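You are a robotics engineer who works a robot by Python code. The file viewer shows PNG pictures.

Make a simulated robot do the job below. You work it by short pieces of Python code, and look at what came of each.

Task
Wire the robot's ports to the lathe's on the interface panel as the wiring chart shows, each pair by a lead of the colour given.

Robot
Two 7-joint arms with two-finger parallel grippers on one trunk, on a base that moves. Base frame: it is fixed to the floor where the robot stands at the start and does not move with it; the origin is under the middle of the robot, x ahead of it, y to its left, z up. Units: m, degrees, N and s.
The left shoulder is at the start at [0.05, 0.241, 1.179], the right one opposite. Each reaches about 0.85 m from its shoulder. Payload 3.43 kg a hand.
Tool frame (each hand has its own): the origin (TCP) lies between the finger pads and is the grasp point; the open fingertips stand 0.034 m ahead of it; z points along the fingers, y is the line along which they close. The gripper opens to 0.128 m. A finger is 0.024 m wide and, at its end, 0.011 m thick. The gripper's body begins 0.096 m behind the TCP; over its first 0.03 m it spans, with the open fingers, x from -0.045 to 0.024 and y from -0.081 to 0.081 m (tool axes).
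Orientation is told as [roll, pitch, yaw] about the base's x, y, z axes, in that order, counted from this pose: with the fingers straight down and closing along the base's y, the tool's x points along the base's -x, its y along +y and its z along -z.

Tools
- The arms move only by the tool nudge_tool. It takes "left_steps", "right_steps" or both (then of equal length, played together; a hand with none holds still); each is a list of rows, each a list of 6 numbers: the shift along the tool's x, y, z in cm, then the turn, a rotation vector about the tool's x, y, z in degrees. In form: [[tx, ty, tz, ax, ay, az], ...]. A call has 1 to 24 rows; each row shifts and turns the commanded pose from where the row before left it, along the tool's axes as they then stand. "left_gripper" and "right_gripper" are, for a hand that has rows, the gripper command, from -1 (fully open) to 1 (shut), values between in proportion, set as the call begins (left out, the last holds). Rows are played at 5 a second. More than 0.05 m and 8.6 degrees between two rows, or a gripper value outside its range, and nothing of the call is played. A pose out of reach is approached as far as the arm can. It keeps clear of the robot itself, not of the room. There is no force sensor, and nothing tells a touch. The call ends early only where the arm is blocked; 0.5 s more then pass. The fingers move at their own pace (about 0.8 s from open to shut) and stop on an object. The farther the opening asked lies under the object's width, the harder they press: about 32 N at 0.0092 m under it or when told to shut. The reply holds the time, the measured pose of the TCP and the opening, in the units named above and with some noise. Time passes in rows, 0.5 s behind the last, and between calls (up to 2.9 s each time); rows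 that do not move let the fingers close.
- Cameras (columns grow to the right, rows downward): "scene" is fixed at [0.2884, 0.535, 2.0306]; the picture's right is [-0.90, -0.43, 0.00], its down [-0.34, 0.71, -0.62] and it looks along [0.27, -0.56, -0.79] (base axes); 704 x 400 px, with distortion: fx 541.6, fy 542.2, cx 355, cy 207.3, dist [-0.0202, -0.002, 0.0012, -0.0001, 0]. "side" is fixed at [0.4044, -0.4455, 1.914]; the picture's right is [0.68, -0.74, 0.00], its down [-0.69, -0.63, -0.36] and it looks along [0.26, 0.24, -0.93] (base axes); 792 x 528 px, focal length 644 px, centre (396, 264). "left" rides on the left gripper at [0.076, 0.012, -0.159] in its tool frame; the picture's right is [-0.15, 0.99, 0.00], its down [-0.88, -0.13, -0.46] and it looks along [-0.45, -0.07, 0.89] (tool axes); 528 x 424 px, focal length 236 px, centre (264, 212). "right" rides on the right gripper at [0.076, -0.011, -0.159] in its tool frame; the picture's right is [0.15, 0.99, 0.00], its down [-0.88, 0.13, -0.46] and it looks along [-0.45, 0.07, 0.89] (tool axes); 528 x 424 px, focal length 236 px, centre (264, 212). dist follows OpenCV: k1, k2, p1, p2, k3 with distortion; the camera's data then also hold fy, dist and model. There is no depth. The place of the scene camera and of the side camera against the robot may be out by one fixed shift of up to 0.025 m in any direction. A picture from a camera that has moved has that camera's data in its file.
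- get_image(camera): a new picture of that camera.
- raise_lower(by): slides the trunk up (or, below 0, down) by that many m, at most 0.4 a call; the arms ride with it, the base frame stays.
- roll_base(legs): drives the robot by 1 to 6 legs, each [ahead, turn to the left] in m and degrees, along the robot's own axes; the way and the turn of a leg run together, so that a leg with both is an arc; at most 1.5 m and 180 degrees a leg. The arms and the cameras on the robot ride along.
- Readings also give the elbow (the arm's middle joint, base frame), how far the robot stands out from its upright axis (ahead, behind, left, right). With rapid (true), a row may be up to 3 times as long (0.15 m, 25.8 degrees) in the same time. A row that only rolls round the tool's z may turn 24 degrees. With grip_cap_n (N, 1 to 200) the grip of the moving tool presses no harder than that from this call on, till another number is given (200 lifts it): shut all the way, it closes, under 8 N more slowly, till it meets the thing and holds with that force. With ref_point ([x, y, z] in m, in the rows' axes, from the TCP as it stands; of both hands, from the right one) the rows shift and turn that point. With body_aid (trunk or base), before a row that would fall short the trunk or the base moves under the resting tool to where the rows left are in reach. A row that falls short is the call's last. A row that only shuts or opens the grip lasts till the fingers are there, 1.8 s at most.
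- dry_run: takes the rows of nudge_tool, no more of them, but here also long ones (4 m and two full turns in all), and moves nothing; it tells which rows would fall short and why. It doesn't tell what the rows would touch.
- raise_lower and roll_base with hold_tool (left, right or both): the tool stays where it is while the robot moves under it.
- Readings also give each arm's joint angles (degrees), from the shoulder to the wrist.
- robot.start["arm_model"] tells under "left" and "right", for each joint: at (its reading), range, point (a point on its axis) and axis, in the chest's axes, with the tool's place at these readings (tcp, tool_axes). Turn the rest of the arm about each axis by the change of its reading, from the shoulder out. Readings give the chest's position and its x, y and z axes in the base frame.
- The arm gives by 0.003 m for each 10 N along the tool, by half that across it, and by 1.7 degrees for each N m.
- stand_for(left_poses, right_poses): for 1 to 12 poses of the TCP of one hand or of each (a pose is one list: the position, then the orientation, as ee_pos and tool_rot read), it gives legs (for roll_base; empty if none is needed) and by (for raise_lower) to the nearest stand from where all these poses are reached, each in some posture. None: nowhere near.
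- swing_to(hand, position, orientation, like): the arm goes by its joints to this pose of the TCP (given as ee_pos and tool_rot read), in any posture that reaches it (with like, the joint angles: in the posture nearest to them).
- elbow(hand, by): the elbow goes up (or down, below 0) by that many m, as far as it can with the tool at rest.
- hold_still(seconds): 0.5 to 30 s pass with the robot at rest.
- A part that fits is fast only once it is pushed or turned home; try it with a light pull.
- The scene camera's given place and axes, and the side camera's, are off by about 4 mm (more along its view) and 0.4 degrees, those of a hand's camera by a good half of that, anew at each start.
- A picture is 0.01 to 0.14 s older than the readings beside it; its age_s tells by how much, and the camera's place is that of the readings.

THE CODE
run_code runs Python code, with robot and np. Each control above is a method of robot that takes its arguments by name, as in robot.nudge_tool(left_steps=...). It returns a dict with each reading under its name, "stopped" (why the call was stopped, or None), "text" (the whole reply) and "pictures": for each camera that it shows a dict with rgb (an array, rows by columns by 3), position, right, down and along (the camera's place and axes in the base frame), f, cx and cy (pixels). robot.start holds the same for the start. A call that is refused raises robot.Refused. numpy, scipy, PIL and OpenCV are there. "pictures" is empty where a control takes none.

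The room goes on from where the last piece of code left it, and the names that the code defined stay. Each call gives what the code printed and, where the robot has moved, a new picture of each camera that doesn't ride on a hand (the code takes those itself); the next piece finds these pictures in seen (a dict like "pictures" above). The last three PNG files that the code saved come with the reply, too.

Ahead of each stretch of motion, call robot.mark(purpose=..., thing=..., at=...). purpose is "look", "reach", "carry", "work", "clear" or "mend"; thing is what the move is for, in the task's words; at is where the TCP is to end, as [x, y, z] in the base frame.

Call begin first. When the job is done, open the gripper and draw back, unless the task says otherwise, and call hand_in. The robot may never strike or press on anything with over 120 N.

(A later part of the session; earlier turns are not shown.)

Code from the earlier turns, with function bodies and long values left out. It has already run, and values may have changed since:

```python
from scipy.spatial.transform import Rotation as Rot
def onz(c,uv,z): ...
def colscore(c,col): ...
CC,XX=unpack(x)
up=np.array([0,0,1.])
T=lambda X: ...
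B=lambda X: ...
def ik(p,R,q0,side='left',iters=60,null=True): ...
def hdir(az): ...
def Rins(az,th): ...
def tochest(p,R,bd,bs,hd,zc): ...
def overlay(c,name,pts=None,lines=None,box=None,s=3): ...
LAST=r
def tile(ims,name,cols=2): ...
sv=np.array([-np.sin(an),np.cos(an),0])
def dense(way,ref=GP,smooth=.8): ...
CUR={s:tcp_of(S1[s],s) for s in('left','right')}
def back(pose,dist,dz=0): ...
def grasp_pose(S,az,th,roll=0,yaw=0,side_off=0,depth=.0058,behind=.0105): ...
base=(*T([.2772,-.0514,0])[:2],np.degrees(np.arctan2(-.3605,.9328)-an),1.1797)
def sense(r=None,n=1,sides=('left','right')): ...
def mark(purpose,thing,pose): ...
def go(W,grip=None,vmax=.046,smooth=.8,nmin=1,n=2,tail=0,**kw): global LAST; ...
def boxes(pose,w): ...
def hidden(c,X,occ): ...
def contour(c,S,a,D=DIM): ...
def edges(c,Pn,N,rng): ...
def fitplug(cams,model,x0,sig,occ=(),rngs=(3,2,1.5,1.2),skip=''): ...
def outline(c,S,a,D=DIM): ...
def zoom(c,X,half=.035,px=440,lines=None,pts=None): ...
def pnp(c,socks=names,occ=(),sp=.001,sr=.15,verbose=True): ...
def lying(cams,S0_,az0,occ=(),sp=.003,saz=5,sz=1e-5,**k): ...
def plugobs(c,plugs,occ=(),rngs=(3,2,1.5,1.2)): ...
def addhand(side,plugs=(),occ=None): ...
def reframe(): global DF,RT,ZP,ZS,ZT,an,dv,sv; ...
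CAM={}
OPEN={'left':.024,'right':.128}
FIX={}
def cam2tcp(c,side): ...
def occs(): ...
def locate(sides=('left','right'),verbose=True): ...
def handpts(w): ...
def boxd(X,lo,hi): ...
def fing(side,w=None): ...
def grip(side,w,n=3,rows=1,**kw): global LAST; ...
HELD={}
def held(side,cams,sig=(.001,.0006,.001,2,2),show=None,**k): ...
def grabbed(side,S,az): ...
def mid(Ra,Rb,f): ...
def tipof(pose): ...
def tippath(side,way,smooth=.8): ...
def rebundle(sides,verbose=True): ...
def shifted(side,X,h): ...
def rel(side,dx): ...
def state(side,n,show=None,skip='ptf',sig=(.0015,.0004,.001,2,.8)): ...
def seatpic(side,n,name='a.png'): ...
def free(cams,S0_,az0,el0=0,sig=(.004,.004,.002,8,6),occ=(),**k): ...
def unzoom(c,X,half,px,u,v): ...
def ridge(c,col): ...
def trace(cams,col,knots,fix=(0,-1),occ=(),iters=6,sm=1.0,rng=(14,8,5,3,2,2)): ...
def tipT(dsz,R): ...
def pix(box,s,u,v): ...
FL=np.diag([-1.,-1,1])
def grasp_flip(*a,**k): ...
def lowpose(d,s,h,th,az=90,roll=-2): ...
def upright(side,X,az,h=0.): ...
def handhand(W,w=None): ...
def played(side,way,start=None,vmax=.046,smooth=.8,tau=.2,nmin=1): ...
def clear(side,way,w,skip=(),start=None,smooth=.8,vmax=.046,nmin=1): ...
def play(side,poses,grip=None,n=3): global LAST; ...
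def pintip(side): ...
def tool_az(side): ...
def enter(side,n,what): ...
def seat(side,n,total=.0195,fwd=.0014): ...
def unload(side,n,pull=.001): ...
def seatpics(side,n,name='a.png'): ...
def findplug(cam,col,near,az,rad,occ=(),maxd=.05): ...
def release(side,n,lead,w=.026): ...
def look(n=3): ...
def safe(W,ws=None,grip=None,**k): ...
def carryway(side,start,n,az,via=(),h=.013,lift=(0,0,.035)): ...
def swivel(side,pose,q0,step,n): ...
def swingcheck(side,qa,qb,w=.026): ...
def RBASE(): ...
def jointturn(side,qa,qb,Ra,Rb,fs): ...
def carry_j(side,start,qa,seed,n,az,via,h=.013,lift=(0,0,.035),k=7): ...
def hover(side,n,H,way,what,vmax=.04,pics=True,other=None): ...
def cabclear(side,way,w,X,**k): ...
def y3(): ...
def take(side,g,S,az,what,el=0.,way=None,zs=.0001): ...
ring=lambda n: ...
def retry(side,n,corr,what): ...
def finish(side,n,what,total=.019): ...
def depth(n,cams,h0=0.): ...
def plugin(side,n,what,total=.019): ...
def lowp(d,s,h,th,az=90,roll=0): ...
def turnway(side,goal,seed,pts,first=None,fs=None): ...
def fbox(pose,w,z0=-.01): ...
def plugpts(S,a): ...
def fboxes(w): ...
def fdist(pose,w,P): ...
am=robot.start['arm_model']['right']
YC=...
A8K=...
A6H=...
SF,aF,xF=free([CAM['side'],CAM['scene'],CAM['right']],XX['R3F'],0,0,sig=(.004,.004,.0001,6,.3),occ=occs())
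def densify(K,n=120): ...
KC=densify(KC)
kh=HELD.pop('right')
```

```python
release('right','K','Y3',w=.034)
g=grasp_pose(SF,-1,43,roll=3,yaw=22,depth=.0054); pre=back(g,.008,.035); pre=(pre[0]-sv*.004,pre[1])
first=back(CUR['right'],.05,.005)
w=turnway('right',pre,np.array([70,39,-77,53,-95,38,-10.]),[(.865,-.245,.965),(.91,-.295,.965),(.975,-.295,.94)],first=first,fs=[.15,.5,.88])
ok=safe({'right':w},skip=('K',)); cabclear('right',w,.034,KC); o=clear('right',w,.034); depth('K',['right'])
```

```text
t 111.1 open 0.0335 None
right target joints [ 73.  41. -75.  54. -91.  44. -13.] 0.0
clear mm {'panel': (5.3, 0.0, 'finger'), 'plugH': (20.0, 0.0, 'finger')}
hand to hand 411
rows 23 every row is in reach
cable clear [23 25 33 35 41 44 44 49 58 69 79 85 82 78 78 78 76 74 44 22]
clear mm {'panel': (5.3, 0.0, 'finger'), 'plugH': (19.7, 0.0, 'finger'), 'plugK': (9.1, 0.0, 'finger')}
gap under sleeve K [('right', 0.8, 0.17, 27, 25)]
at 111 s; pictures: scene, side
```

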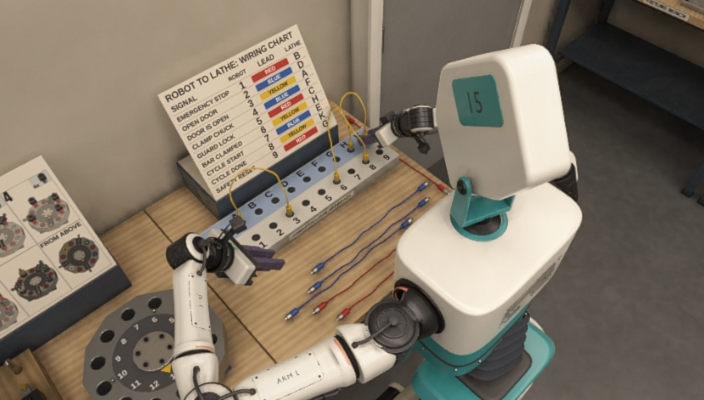

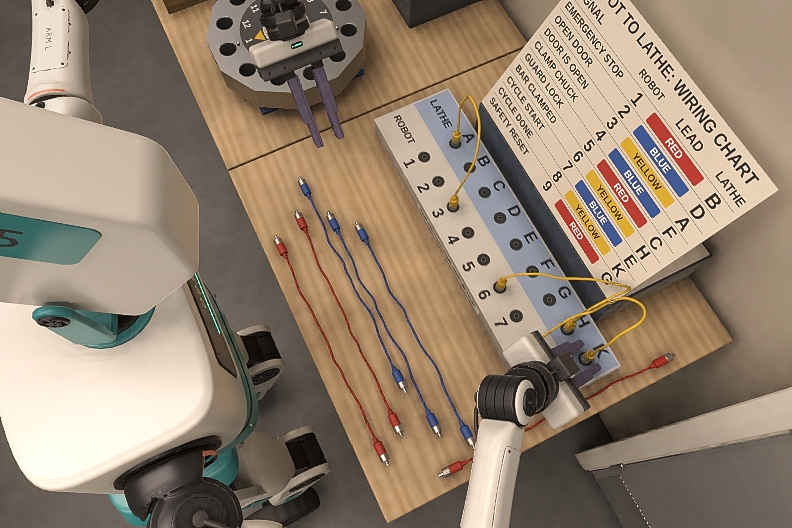

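```python
mark('reach','red lead',g); r=go({'right':w},n=4); locate(); look()
S1,a1,x1=free([CAM['right']],SF,-1,0,sig=(.004,.004,.0001,5,.3),occ=occs(),rngs=(5,3,2,1.5,1.2))
S1b,a1b,x1b=free([CAM['right']],S1,-1,0,sig=(.004,.004,.004,5,.3),occ=occs())
print('side',T(SF)); overlay(CAM['right'],'a.png',None,outline(CAM['right'],S1,a1)+fing('right'),None,2.2)
```

```text
right rows 23 t 116.2 err mm [ 3.6 -1.6  1.2] deg [-0.07 -0.34 -0.4 ] open 0.0335 q [  64.   37.  -52.   54. -107.   52.  -14.]
["right joints allow a turn about the tool's z of: [190.0, -160.0]"]
pnp 12457BCDEFG shift [ 0.94 -0.12 -0.07] [-0.01  0.02 -0.08] rms 0.33
pnp G shift [-1.36  0.38  0.72] [0.09 0.12 0.09] rms 0.08
plug [ 1.0386 -0.2531  0.8461  0.1864  0.0201] n 44 35 sd [0.0002 0.0001 0.0001 0.6856 0.2967]
plug [ 1.0398 -0.2527  0.8426  0.2695  0.0436] n 44 35 sd [0.0008 0.0003 0.0021 0.6273 0.2961]
side [ 1.0376 -0.2533  0.8461]
at 116 s; pictures: scene, side, a.png
```

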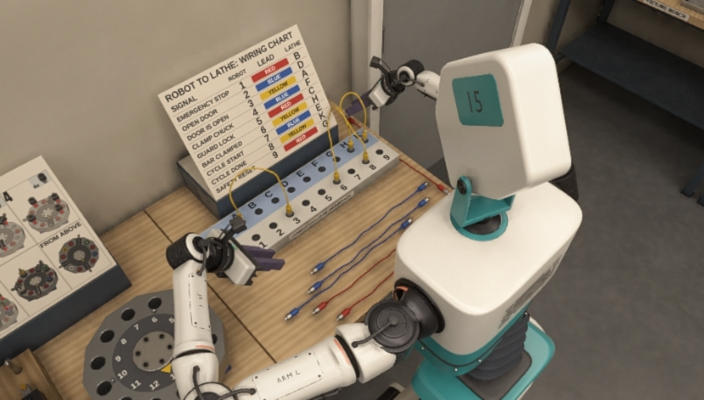

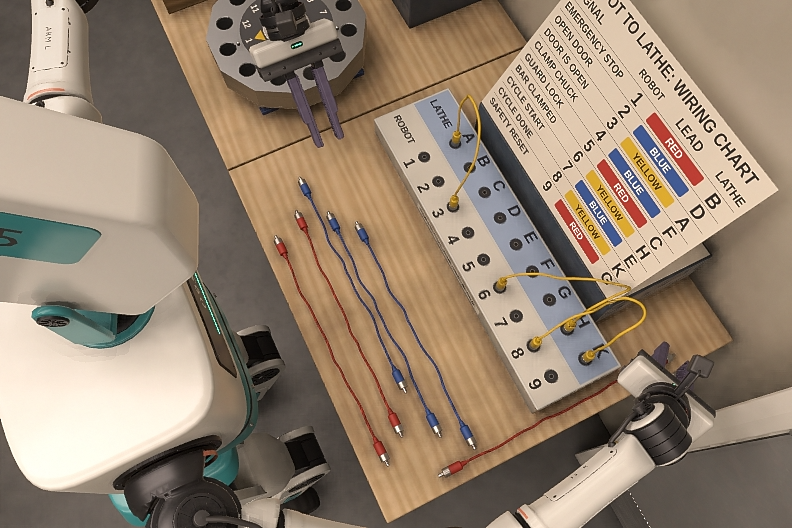

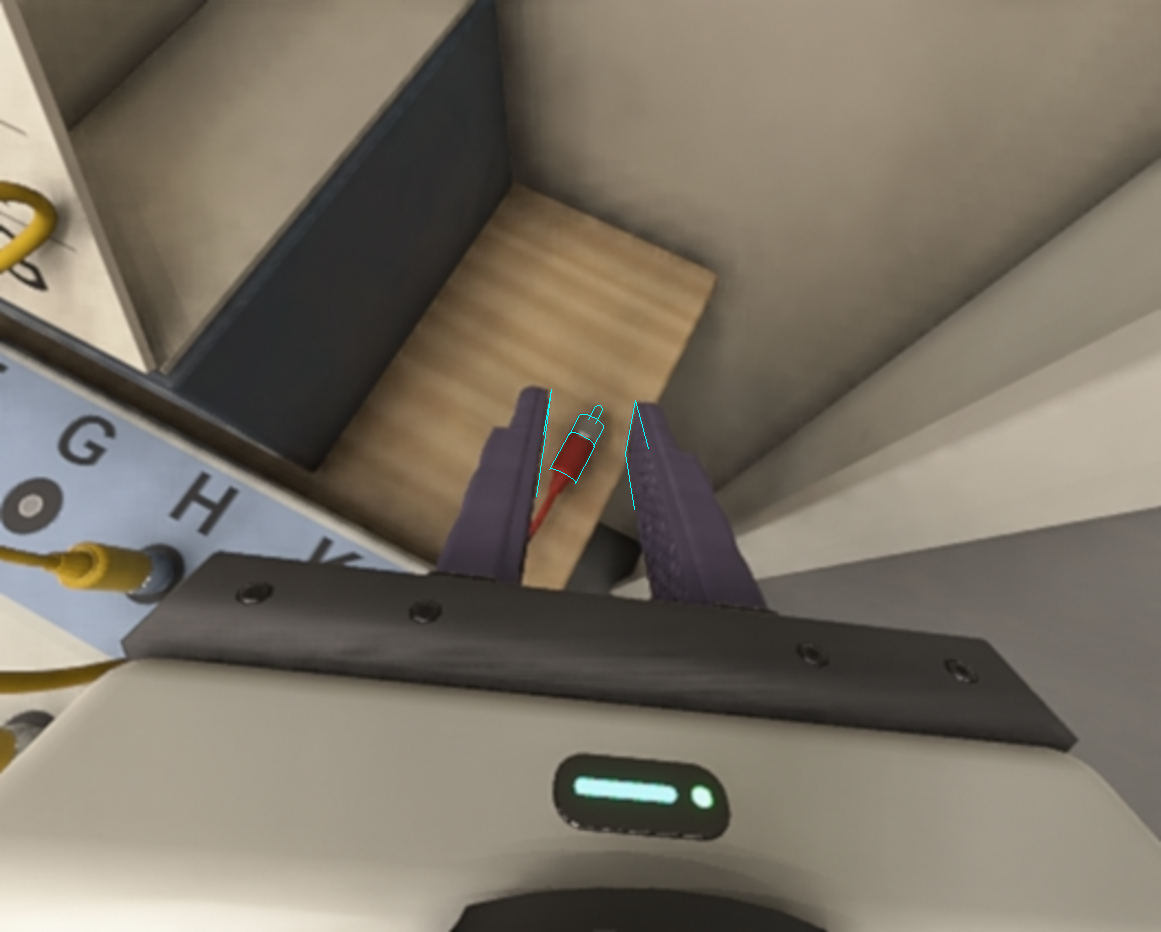

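```python
g=grasp_pose(S1,0,43,roll=1,yaw=20,depth=.0054); clear('right',[g],OPEN['right'],vmax=.014,smooth=.1); cabclear('right',[g],.034,KC)
print(take('right',g,S1,0,'red lead'))
```

```text
clear mm {'table': (0.7, 9.0, 'finger'), 'plugK': (18.5, 9.0, 'body')}
cable clear [22 22 22 22 21 21 21 21 20 20 20 19 19 19 18 18 18 17 17 16]
right rows 5 t 117.5 err mm [ 0.1 -0.7 -0.6] deg [ 0.05 -0.19  0.24] open 0.0335 q [  61.   34.  -54.   51. -109.   47.  -15.]
["right joints allow a turn about the tool's z of: [190.0, -160.0]"]
vis err [ 0.1 -0.7 -0.6] [ 0.05 -0.19  0.24] 0
plug [ 1.0385 -0.2531  0.8461  0.1112  0.0613] n 43 34 sd [0.0001 0.0002 0.0001 0.7336 0.2918]
plug in tool [-0.0006  0.0035  0.0367] depth mm 5.4
t 118.3 open 0.0135 None
held: change [-0.78 -0.43  0.18 -0.31  0.17] sd [0.2  0.13 0.39 0.64 0.36] n 31 28 S [-0.0009 -0.0004  0.0368] pitch 42.9 ay 0.003
True
at 118 s; pictures: scene, side, a.png
```

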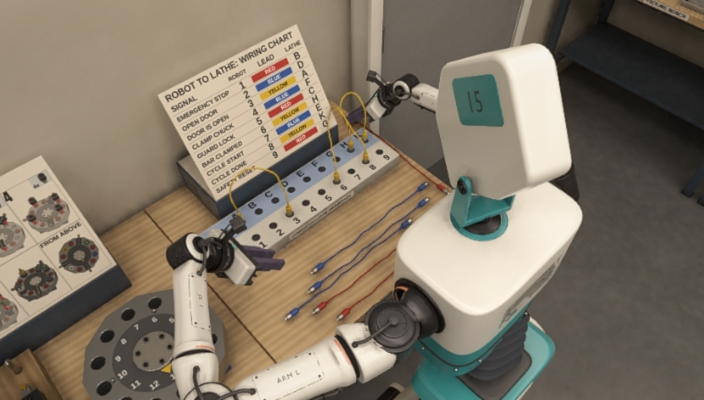

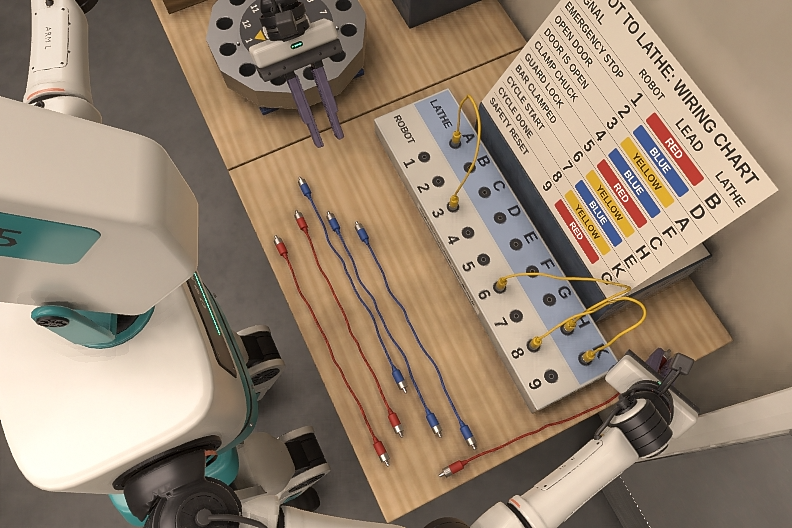

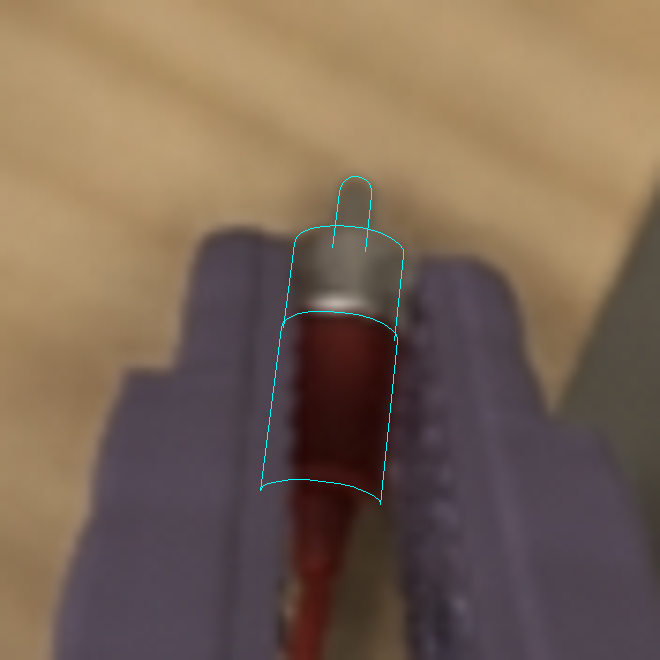

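```python
qa=np.array(LAST['right_joint angles'])
A6=densify(np.array([T(XX['6'])+[0,0,.05],[.855,-.03,.97],[.885,-.04,1.01],[.925,-.07,1.04],[.96,-.12,1.05],[.955,-.145,1.02],[.92,-.143,.975],T(XX['H'])+[0,0,.05]]))
H=upright('right',XX['G'],-5,.013); qb,e,m=ik(*tochest(*H,*base),np.array([80,40,-88,100,-134,61,-110.]),'right',null=False); print(np.round(qb),e)
pts=[(1.02,-.268,.885),(.98,-.285,.945),(.92,-.29,1.0),(.85,-.265,1.04),(.805,-.20,1.04),(.80,-.13,1.01),(.835,-.088,.975),(.888,-.084,.945)]
fs=[.02,.12,.28,.48,.66,.82,.93,.99]
w=[tipT(p,R) for p,R in zip(pts,jointturn('right',qa,qb,CUR['right'][1],H[1],fs))]+[H]
for p in w:
    S_,a_=HELD['right']; tail=T(p[0]+p[1]@(S_-a_*.03)); print(np.round(T(tipof(p)),3),'z',np.round(T(p[1][:,2]),2),'pin',np.round(T(p[1]@a_),2),'dist',round(np.linalg.norm(tail-[.662,-.251,.846]),3))
ok=safe({'right':w},vmax=.04); cabclear('right',w,.0135,KC); cabclear('right',w,.0135,A6)
```

```text
[  80.   34.  -92.  104. -147.   77.  -96.] 2.812130906870969e-16
[ 1.02  -0.268  0.885] z [ 0.63  0.24 -0.74] pin [ 0.92  0.38 -0.01] dist 0.334
[ 0.98  -0.285  0.945] z [ 0.61  0.23 -0.76] pin [ 0.82  0.57 -0.07] dist 0.314
[ 0.92 -0.29  1.  ] z [ 0.58  0.18 -0.79] pin [ 0.59  0.77 -0.24] dist 0.295
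[ 0.85  -0.265  1.04 ] z [ 0.58  0.1  -0.81] pin [ 0.29  0.8  -0.53] dist 0.278
[ 0.805 -0.2    1.04 ] z [ 0.62  0.03 -0.79] pin [ 0.08  0.62 -0.78] dist 0.26
[ 0.8  -0.13  1.01] z [ 0.66 -0.03 -0.75] pin [-0.01  0.35 -0.94] dist 0.261
[ 0.835 -0.088  0.975] z [ 0.7  -0.05 -0.71] pin [-0.02  0.14 -0.99] dist 0.284
[ 0.888 -0.084  0.945] z [ 0.73 -0.06 -0.68] pin [-0.    0.02 -1.  ] dist 0.31
[ 0.903 -0.084  0.918] z [ 0.73 -0.07 -0.68] pin [ 0.  0. -1.] dist 0.312
clear mm {'table': (0.9, 0.0, 'finger'), 'panel': (13.0, 27.0, 'pin'), 'plugK': (18.5, 0.0, 'body')}
hand to hand 276
rows 23 every row is in reach
cable clear [16 23 51 75 74 71 72 78 80 87 94 99 94 88 79 71 55 36 38 38]
cable clear [ 68  79 101 126 126 125 127 131 134 136 134 131 130 127 118 104  76  47  32  25]
at 118 s; pictures: scene, side
```

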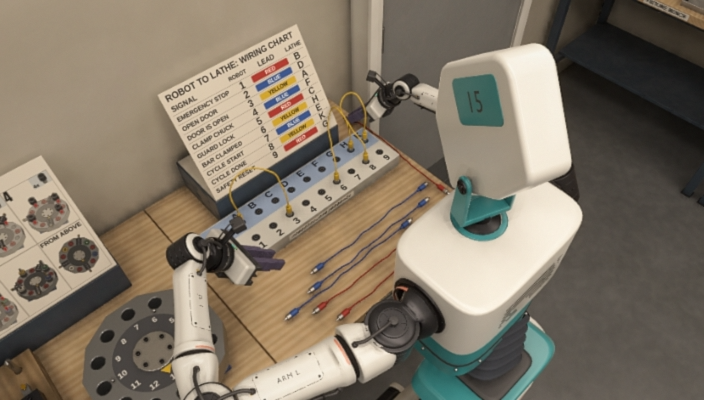

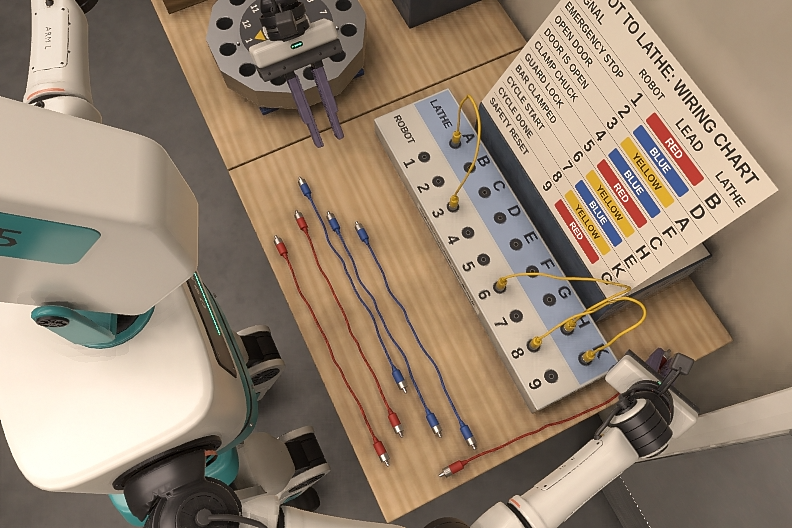

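```python
pts=[(1.018,-.261,.885),(.975,-.262,.95),(.91,-.252,1.01),(.845,-.222,1.04),(.805,-.17,1.035),(.805,-.115,1.005),(.84,-.086,.975),(.888,-.084,.945)]
fs=[.01,.06,.18,.40,.63,.82,.93,.99]
w=[tipT(p,R) for p,R in zip(pts,jointturn('right',qa,qb,CUR['right'][1],H[1],fs))]+[H]
cabclear('right',w,.0135,KC); cabclear('right',w,.0135,A6); o=clear('right',w,.0135,vmax=.04)
Pd,RR=dense([CUR['right']]+w); bx=boxes(None,.0135); m=min(min(boxd((B(KC)-Pd[i])@RR[i].as_matrix(),lo,hi).min() for _,lo,hi in bx) for i in range(0,400,5)); print(m)
if m>.006 and o['plugK'][0]>.012: print(hover('right','G',H,w,'red lead'))
```

```text
cable clear [16 17 52 46 35 41 53 60 73 82 79 80 82 79 74 70 56 39 38 38]
cable clear [ 68  72  95 100  90  93  98 106 111 114 115 118 121 118 109  92  70  45  32  25]
clear mm {'table': (0.9, 0.0, 'finger'), 'panel': (13.0, 28.0, 'pin'), 'plugK': (18.5, 0.0, 'body')}
0.01517505390071594
clear mm {'table': (0.9, 0.0, 'finger'), 'panel': (13.0, 28.0, 'pin'), 'plugK': (18.5, 0.0, 'body')}
hand to hand 276
rows 24 every row is in reach
right rows 24 t 123.7 err mm [ 0.8 -0.3 -1.8] deg [-0.16  0.11  0.05] open 0.0135 q [  79.   34.  -91.  105. -148.   77.  -96.]
["right joints allow a turn about the tool's z of: [290.0, -110.0]"]
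pnp 12457BCDEFG shift [ 0.87 -0.13 -0.07] [-0.02  0.02 -0.07] rms 0.3
pnp 579CDEFG shift [-2.78 -0.21 -0.52] [-0.06 -0.04  0.  ] rms 0.53
vis err [-1.9 -0.5 -2.2]
held: change [0.29 0.43 0.95 0.23 0.24] sd [0.19 0.19 0.3  0.97 0.5 ] n 59 51 S [-0.0013  0.0001  0.0376] pitch 42.6 ay 0.007
tip [-1.07 -0.18 10.47] axis [-0.005  0.001 -1.   ]
True
at 131 s; pictures: scene, side, a.png, b.png
```

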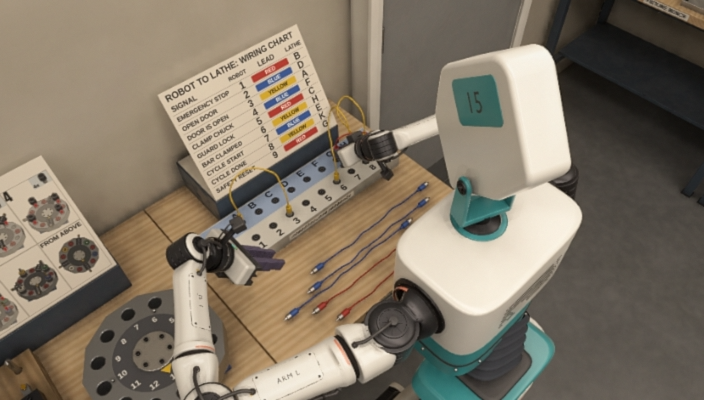

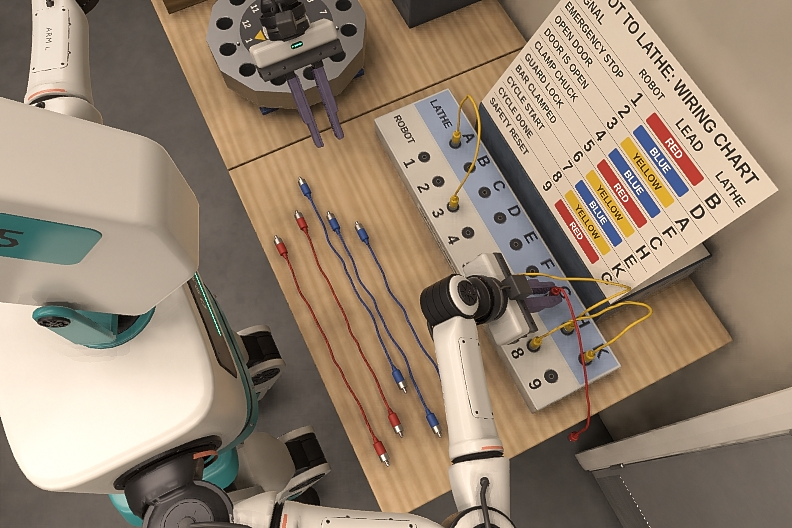

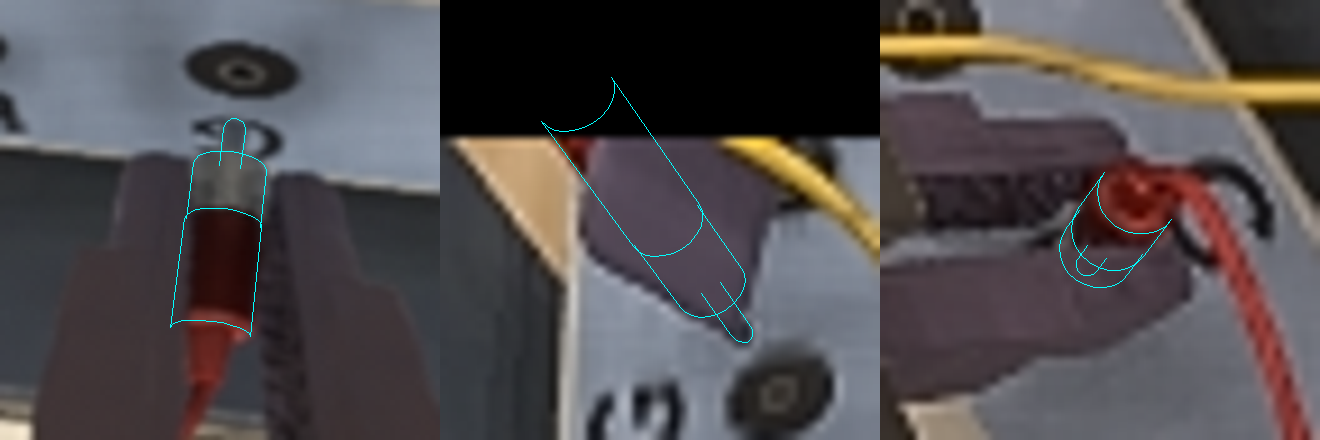

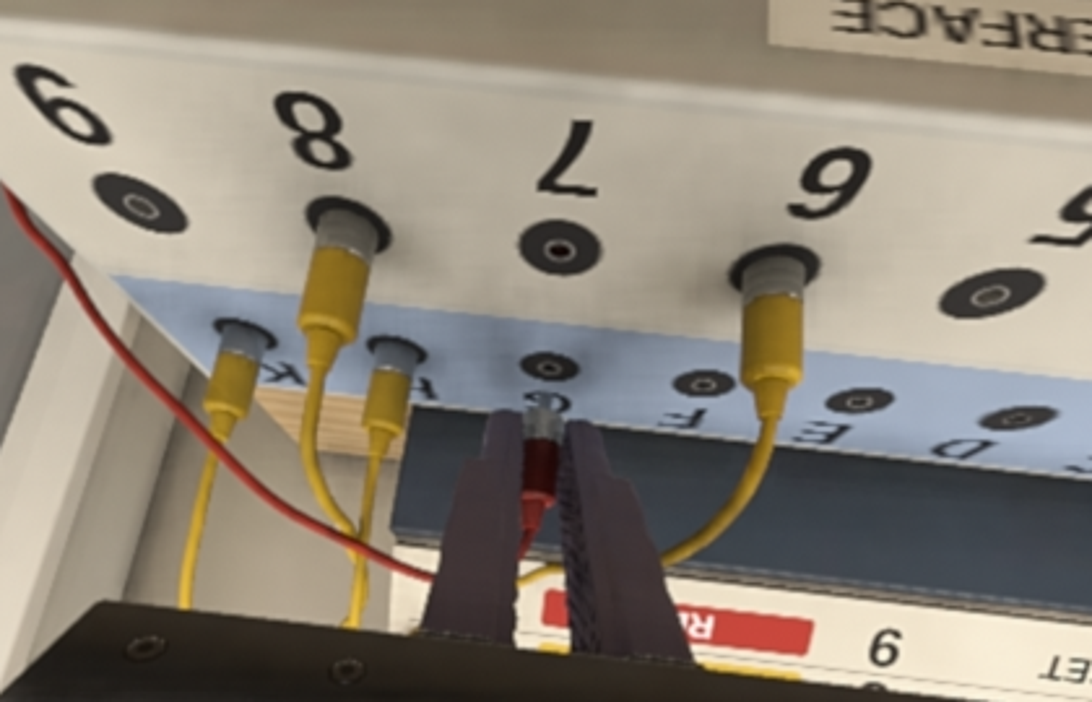

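```python
print(plugin('right','G','red lead'))
look(6)
overlay(CAM['side'],'b.png',None,None,(480,260,700,500),4.5); overlay(CAM['right'],'c.png',None,None,None,2.2)
```

```text
lag mm [-0.5  0.2  2.5] deg [-0.12 -0.11 -0.14] tip by hand pose [-0.41  0.07 -1.45]
held: change [ 0.02  0.52 -0.11  0.54  0.62] sd [0.16 0.18 0.27 1.09 0.62] n 46 44 S [-0.0011  0.0007  0.0375] pitch 42.1 ay 0.018
pin tip - port G [-0.73  0.96 -1.47] axis [-0.011  0.01  -1.   ]
lag mm [-2.3  0.3  9.5] deg [-0.08 -0.85 -0.19] tip by hand pose [-0.21  0.06 -9.09]
held: change [-0.    0.26 -0.02 -0.06  0.38] sd [0.15 0.18 0.23 0.89 0.58] n 43 38 S [-0.0013  0.0004  0.0376] pitch 42.7 ay 0.014
pin tip - port G [-0.16  0.52 -9.08] axis [ 0.012  0.006 -1.   ]
gap under sleeve G [('right', 0.15, 0.14, 17, 13)]
after pull: lag mm [-0.3  0.2 -1. ] deg [-0.1   0.02 -0.14]
held: change [0.05 0.06 0.23 0.09 0.57] sd [0.16 0.16 0.28 0.92 0.53] n 43 39 S [-0.0014  0.0006  0.0378] pitch 42.6 ay 0.024
pin tip - port G [-0.06  0.87 -9.15] axis [-0.004  0.015 -1.   ]
gap under sleeve G [('right', 0.42, 0.16, 17, 13)]
True
at 135 s; pictures: scene, side, a.png, b.png, c.png
```

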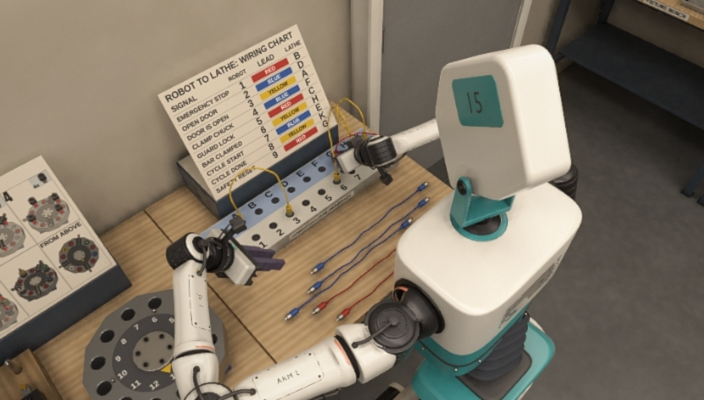

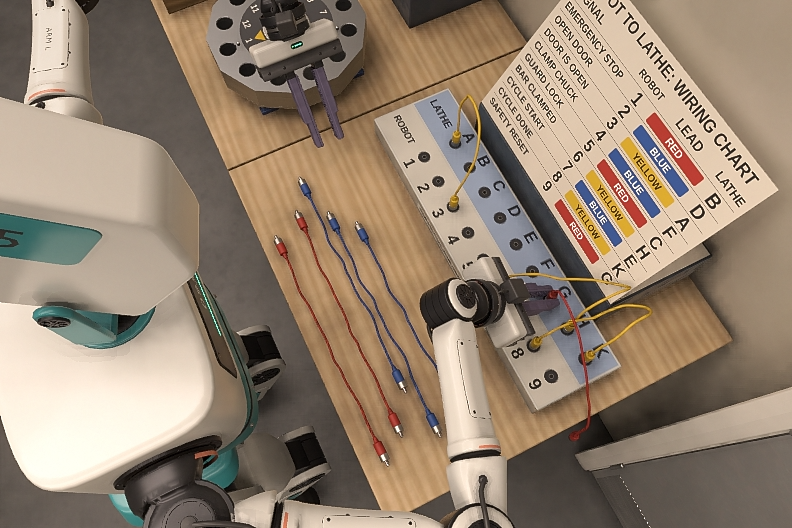

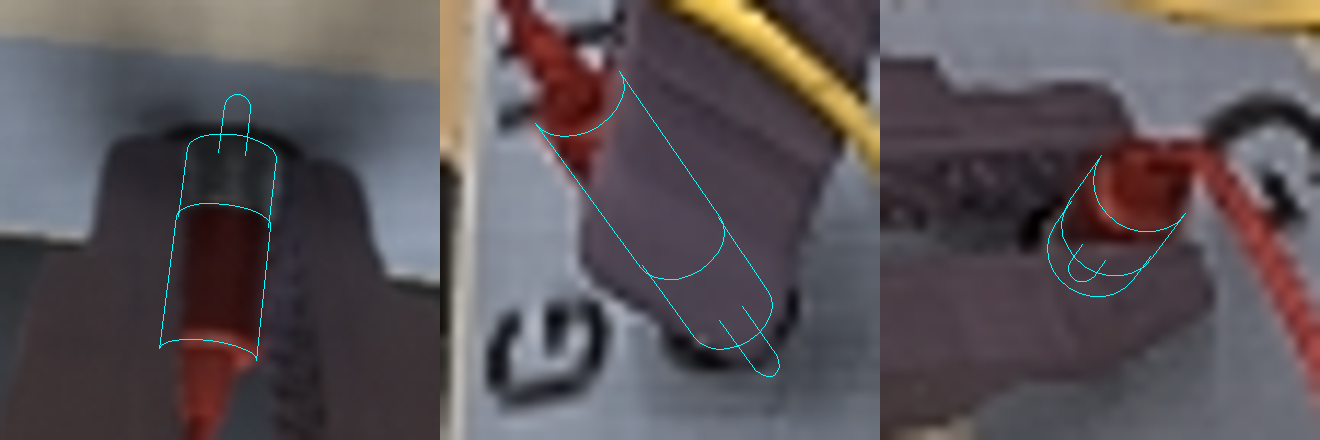

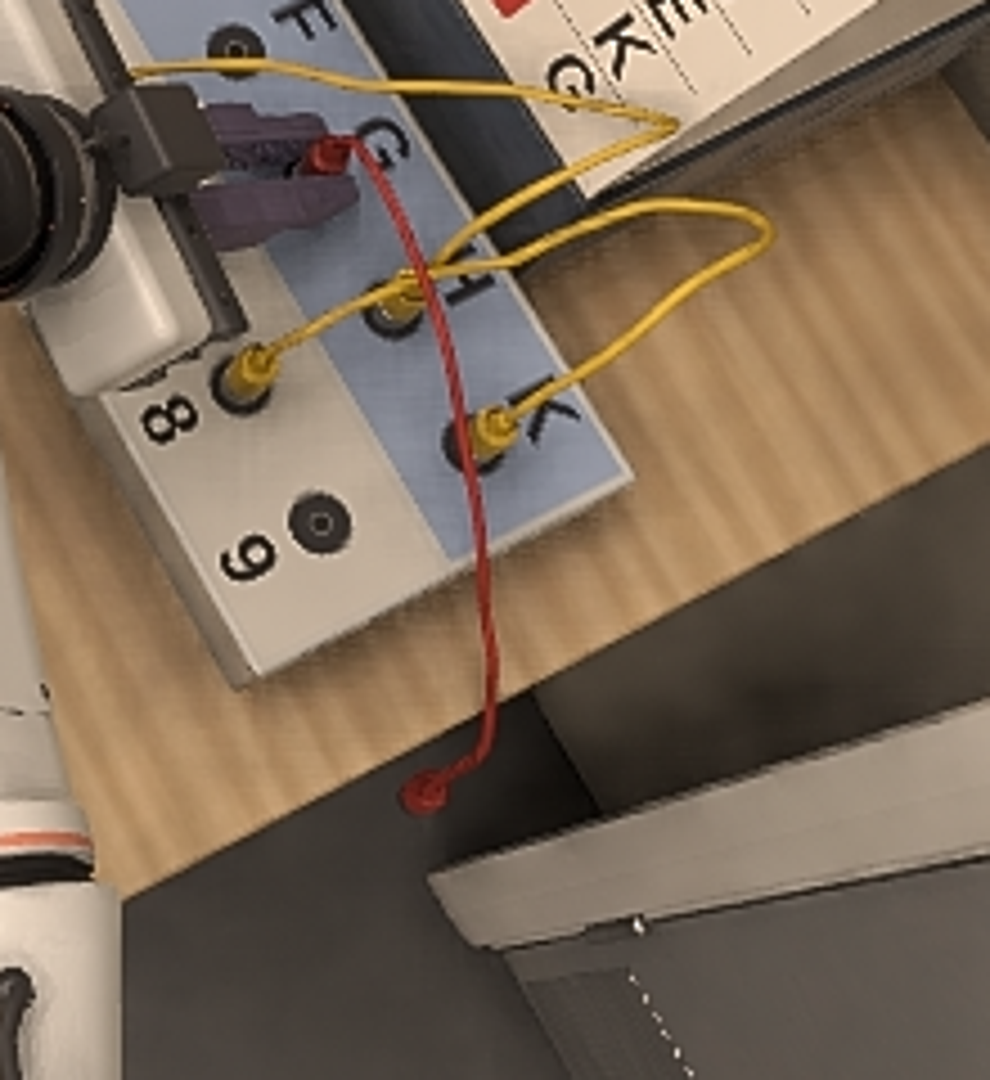

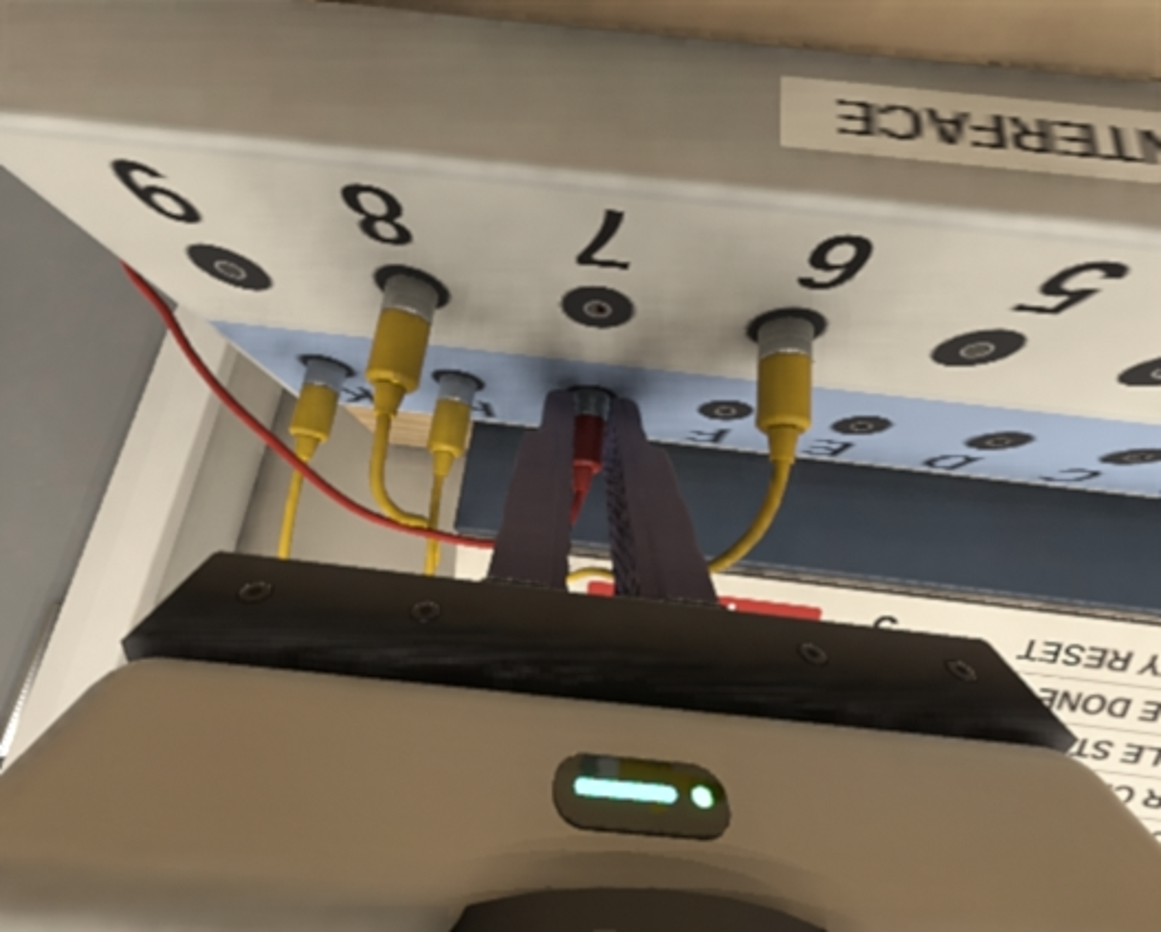

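```python
box=(480,260,700,500); c=CAM['side']
uvp=pix(box,4.5,424,793); print(uvp)
for z in(.72,.76,.78,.80,.82,.84): print(z,np.round(T(onz(c,uvp,z)),4))
for u,v in((125,905),(530,692),(985,443)): print('edge',np.round(T(onz(c,pix(box,4.5,u,v),ZT)),4))
kn=[T(XX['G'])+[0,0,.052]]+[T(onz(c,pix(box,4.5,u,v),z)) for u,v,z in((365,160,.958),(425,280,.965),(462,420,.945),(483,570,.905),(494,680,.865),(484,758,.82),(424,793,.78))]
XR=trace([CAM['side'],CAM['right'],CAM['scene'],CAM['left']],'r',kn,fix=(0,),occ=occs()); print(np.round(XR[::5],3))
tile([zoom(CAM[k],B([.87,-.22,.88]),.16,660,lines=[list(B(XR))]) for k in('side','right','scene','left')],'a.png',2)
```

```text
[573.7222 435.7222]
0.72 [ 0.8718 -0.2959  0.72  ]
0.76 [ 0.8605 -0.2948  0.76  ]
0.78 [ 0.8548 -0.2943  0.78  ]
0.8 [ 0.8492 -0.2938  0.8   ]
0.82 [ 0.8436 -0.2933  0.82  ]
0.84 [ 0.8379 -0.2928  0.84  ]
edge [ 0.7229 -0.2791  0.8392]
edge [ 0.8915 -0.2794  0.8392]
edge [ 1.0935 -0.2768  0.8392]
length 0.303 seen [70, 41, 1, 0]
[[ 0.904 -0.086  0.935]
 [ 0.904 -0.101  0.946]
 [ 0.901 -0.127  0.95 ]
 [ 0.896 -0.154  0.946]
 [ 0.893 -0.175  0.939]
 [ 0.89  -0.189  0.929]
 [ 0.888 -0.201  0.922]
 [ 0.885 -0.214  0.913]
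 [ 0.882 -0.232  0.897]
 [ 0.878 -0.254  0.875]
 [ 0.874 -0.274  0.854]
 [ 0.87  -0.285  0.84 ]
 [ 0.867 -0.29   0.828]
 [ 0.865 -0.292  0.809]]
at 135 s; pictures: a.png
```

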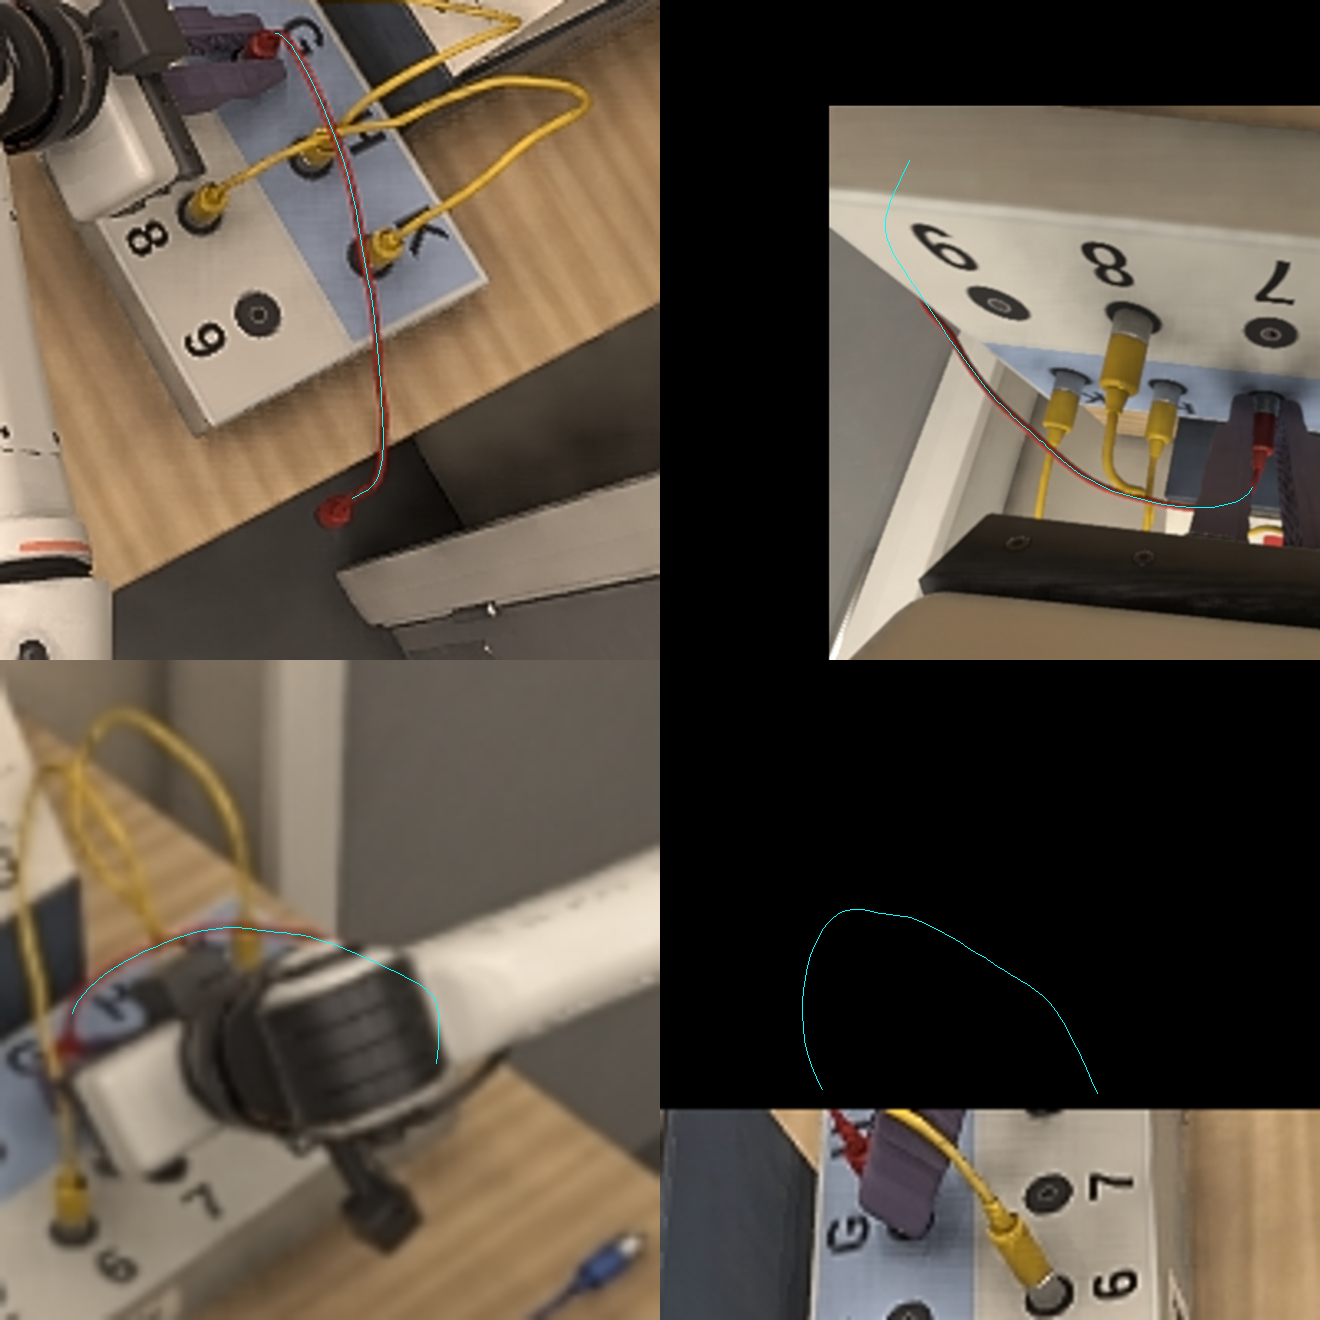

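```python
qa=np.array(LAST['right_joint angles']); print(qa, LAST['text'])
def hang_pose(C,az,th,flip=False,a=None):
    """grasp of a hanging plug with body centre C"""
    R=Rins(az,th); h=hdir(az); p=C+h*.0054-R@np.array([-.0115,0,.034])
    if a is not None:
        v=np.cross(-up,a); Q=Rot.from_rotvec(v/ (np.linalg.norm(v)+1e-9)*np.arcsin(min(1,np.linalg.norm(v)))).as_matrix(); p=C+Q@(p-C); R=Q@R
    return (p,R@FL if flip else R)
C0=B([.867,-.295,.725]); rng_=np.random.default_rng(0); lo=np.array(am['range'])[:,0]; hi=np.array(am['range'])[:,1]
for flip in(False,True):
  for az,th in((45,45),(60,45),(60,35),(75,45),(90,45)):
    g_=hang_pose(C0,az,th,flip); sol=[]
    for seed in[qa,[50,50,-70,50,-100,50,-160],[50,50,-70,50,-100,60,10],[60,30,-120,50,-30,40,-160],[30,40,0,50,-150,60,-160],[60,40,-140,50,100,-40,0],[30,30,-30,50,60,-60,20]]:
        qb,e,m=ik(*tochest(*g_,*base),np.array(seed,float),'right',null=False)
        if e<1e-3 and not any(abs(qb-s).max()<12 for s in sol): sol.append(qb)
    print(flip,az,th,[list(np.round(s).astype(int).tolist()) for s in sol])
```

```text
[  77.2   33.2  -91.9  103.3 -149.7   76.   -95.4] clock: 135.0
left_ee_pos: [0.747, 0.0422, 1.0272]
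left_tool_rot: [0.1, 39.9, 68.8]
left_opening: 0.0245
left_joint angles: [97.1, 77.7, -92.9, 107.5, -51.9, 74.2, -64.4]
left_elbow: [0.5986, 0.4042, 1.1879]
right_ee_pos: [0.7911, -0.3965, 0.9202]
right_tool_rot: [-0.8, -47.0, -25.9]
right_opening: 0.0135
right_joint angles: [77.2, 33.2, -91.9, 103.3, -149.7, 76.0, -95.4]
right_elbow: [0.4277, -0.534, 1.1205]
right joints allow a turn about the tool's z of: [290.0, -110.0]
trunk travel left (down, up): [-0.35, 0.051]
robot x, y, heading: [0.2784, -0.0478, -21.1]
stands out: [0.635, 0.28, 0.6, 0.452]
chest position: [0.2784, -0.0523, 1.179]
chest axes: [[0.9327, -0.3606, 0.0], [0.3606, 0.9327, 0.0001], [-0.0001, -0.0001, 1.0]]
False 45 45 [[84, 48, -147, 62, -148, -31, -123], [35, 53, -51, 62, -68, 42, 110], [55, 57, -89, 62, 144, -32, -83], [24, 43, -23, 62, 90, -54, -67]]
False 60 45 [[77, 40, -147, 40, -155, -53, -120], [58, 47, -89, 40, 149, -54, -100], [38, 37, -23, 40, 91, -70, -90]]
False 60 35 [[63, 37, -136, 21, -150, -67, -124], [52, 40, -79, 21, 156, -67, -114], [43, 33, -18, 21, 98, -75, -107]]
False 75 45 []
False 90 45 []
True 45 45 [[36, 53, -53, 62, -66, 41, -70], [72, 55, -119, 62, -4, 28, -101], [27, 13, 30, 62, -138, 82, -80], [21, 34, -4, 62, 74, -64, 112]]
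True 60 45 [[46, 45, -55, 40, -61, 61, -93], [68, 46, -116, 40, -7, 52, -109], [38, 21, 25, 40, -135, 86, -97], [62, 47, -100, 40, 158, -53, 76], [37, 33, -9, 40, 78, -75, 89]]
True 60 35 [[47, 38, -54, 21, -48, 69, -110], [57, 40, -106, 21, 1, 66, -118], [44, 25, 27, 21, -127, 83, -109], [42, 31, -7, 21, 87, -77, 73]]
True 75 45 []
True 90 45 []
at 135 s; pictures: none, as the robot has not moved
```

```python
keepH=HELD['right']
for az in(45,55,65):
    H=upright('right',XX['9'],az,.013); qb,e,m=ik(*tochest(*H,*base),np.array([60,60,-70,90,-70,55,115.]),'right',null=False); print('9',az,np.round(qb),round(e,4))
release('right','G','R3',w=.028); depth('G',['right','left'])
gh=hang_pose(C0,55,45); pre=back(gh,.06,.012)
first=back(CUR['right'],.055,.008)
w=turnway('right',pre,np.array([40,52,-55,55,-64,52,100.]),[(.825,-.125,.99),(.80,-.19,1.0),(.79,-.26,.99),(.79,-.33,.955),(.80,-.37,.90),(.82,-.37,.83)],first=first,fs=[.10,.28,.46,.64,.81,.95])
def tabclear(side,way,w,**k):
    Pd,RR,tt=played(side,way,**k); H_,nf=handpts(w); d=[boxd(T(Pd[i]+RR[i].apply(H_)),(.508,-.279,0),(1.2,.6,ZT)).min() for i in range(len(Pd))]; print('table block clear',round(min(d)*1e3,1),'at',tt[int(np.argmin(d))]); return min(d)
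ok=safe({'right':w}); tabclear('right',w,.028); cabclear('right',w,.028,XR); cabclear('right',w,.028,KC)
```

```text
9 45 [ 63.  72. -72. 105. -86.  39. 159.] 0.0
9 55 [ 62.  69. -68.  96. -71.  46. 137.] 0.0
9 65 [ 62.  65. -66.  86. -63.  56. 121.] 0.0
t 135.8 open 0.0275 None
gap under sleeve G [('right', 0.45, 0.19, 26, 23), ('left', 0.51, 2.67, 3, 2)]
right target joints [ 40.  59. -52.  60. -60.  57.  99.] 0.0
clear mm {'table': (-76.4, 45.0, 'finger'), 'panel': (5.6, 0.0, 'finger'), 'plug6': (16.3, 0.0, 'finger'), 'plugG': (5.6, 0.0, 'finger')}
hand to hand 272
rows 41 every row is in reach
table block clear 31.7 at 45.0
cable clear [ 20  39  65  79  84  92  97 102 110 119 125 124 125 123 119 115 104  89  77  39]
cable clear [ 32  26  30  44  47  57  71  90 107 122 134 139 148 157 167 175 182 190 201 207]
at 136 s; pictures: scene, side
```

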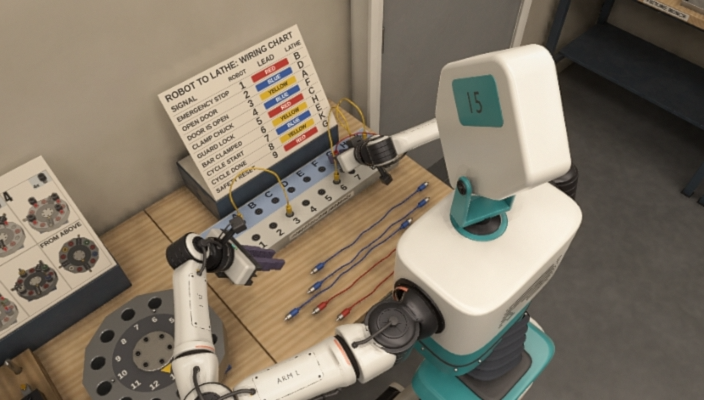

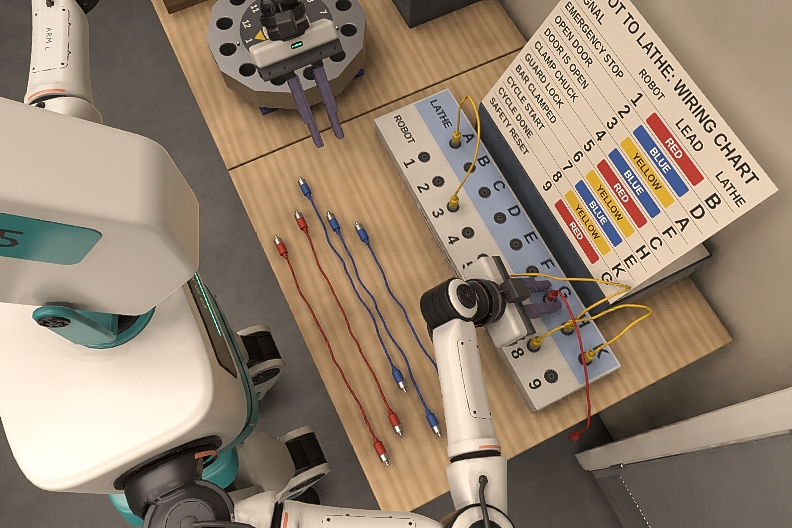

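```python
wall_=w; qa=np.array(LAST['right_joint angles']); qb=np.array([40,59,-52,60,-60,57,99.]); Ra=CUR['right'][1]
pts=[(.825,-.125,.99),(.80,-.19,.995),(.79,-.26,.98),(.79,-.33,.94)]; fs=[.08,.23,.38,.52]
w=[first]+[tipT(p,R) for p,R in zip(pts,jointturn('right',qa,qb,Ra,pre[1],fs))]
ok=safe({'right':w}); tabclear('right',w,.028); cabclear('right',w,.028,XR); cabclear('right',w,.028,KC)
if ok:
    mark('mend','red lead',gh); r=go({'right':w},n=4); locate(); look()
    overlay(CAM['right'],'a.png',{'C':C0},[list(B(XR))],None,2.2)
```

```text
clear mm {'panel': (5.6, 0.0, 'finger'), 'plug6': (16.3, 0.0, 'finger'), 'plugG': (5.6, 0.0, 'finger')}
hand to hand 272
rows 22 every row is in reach
table block clear 49.9 at 0.0
cable clear [ 20  23  43  61  75  80  83  86  91  95  96  98 101 105 109 112 115 119 122 123]
cable clear [ 32  32  22  25  41  44  45  51  57  64  72  83  96 105 113 123 135 146 151 157]
right rows 22 t 140.7 err mm [ 3.8 -1.7  2.6] deg [-0.2   0.19  0.29] open 0.0275 q [ 68.  67. -57.  88. -89.  88.  -6.]
["right joints allow a turn about the tool's z of: [170.0, -160.0]"]
pnp 12457BCDEF shift [ 0.74 -0.58 -0.22] [-0.02 -0.02 -0.03] rms 0.34
pnp 79 shift [-0.11  0.3   0.24] [ 0.06  0.01 -0.  ] rms 0.04
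at 141 s; pictures: scene, side, a.png
```

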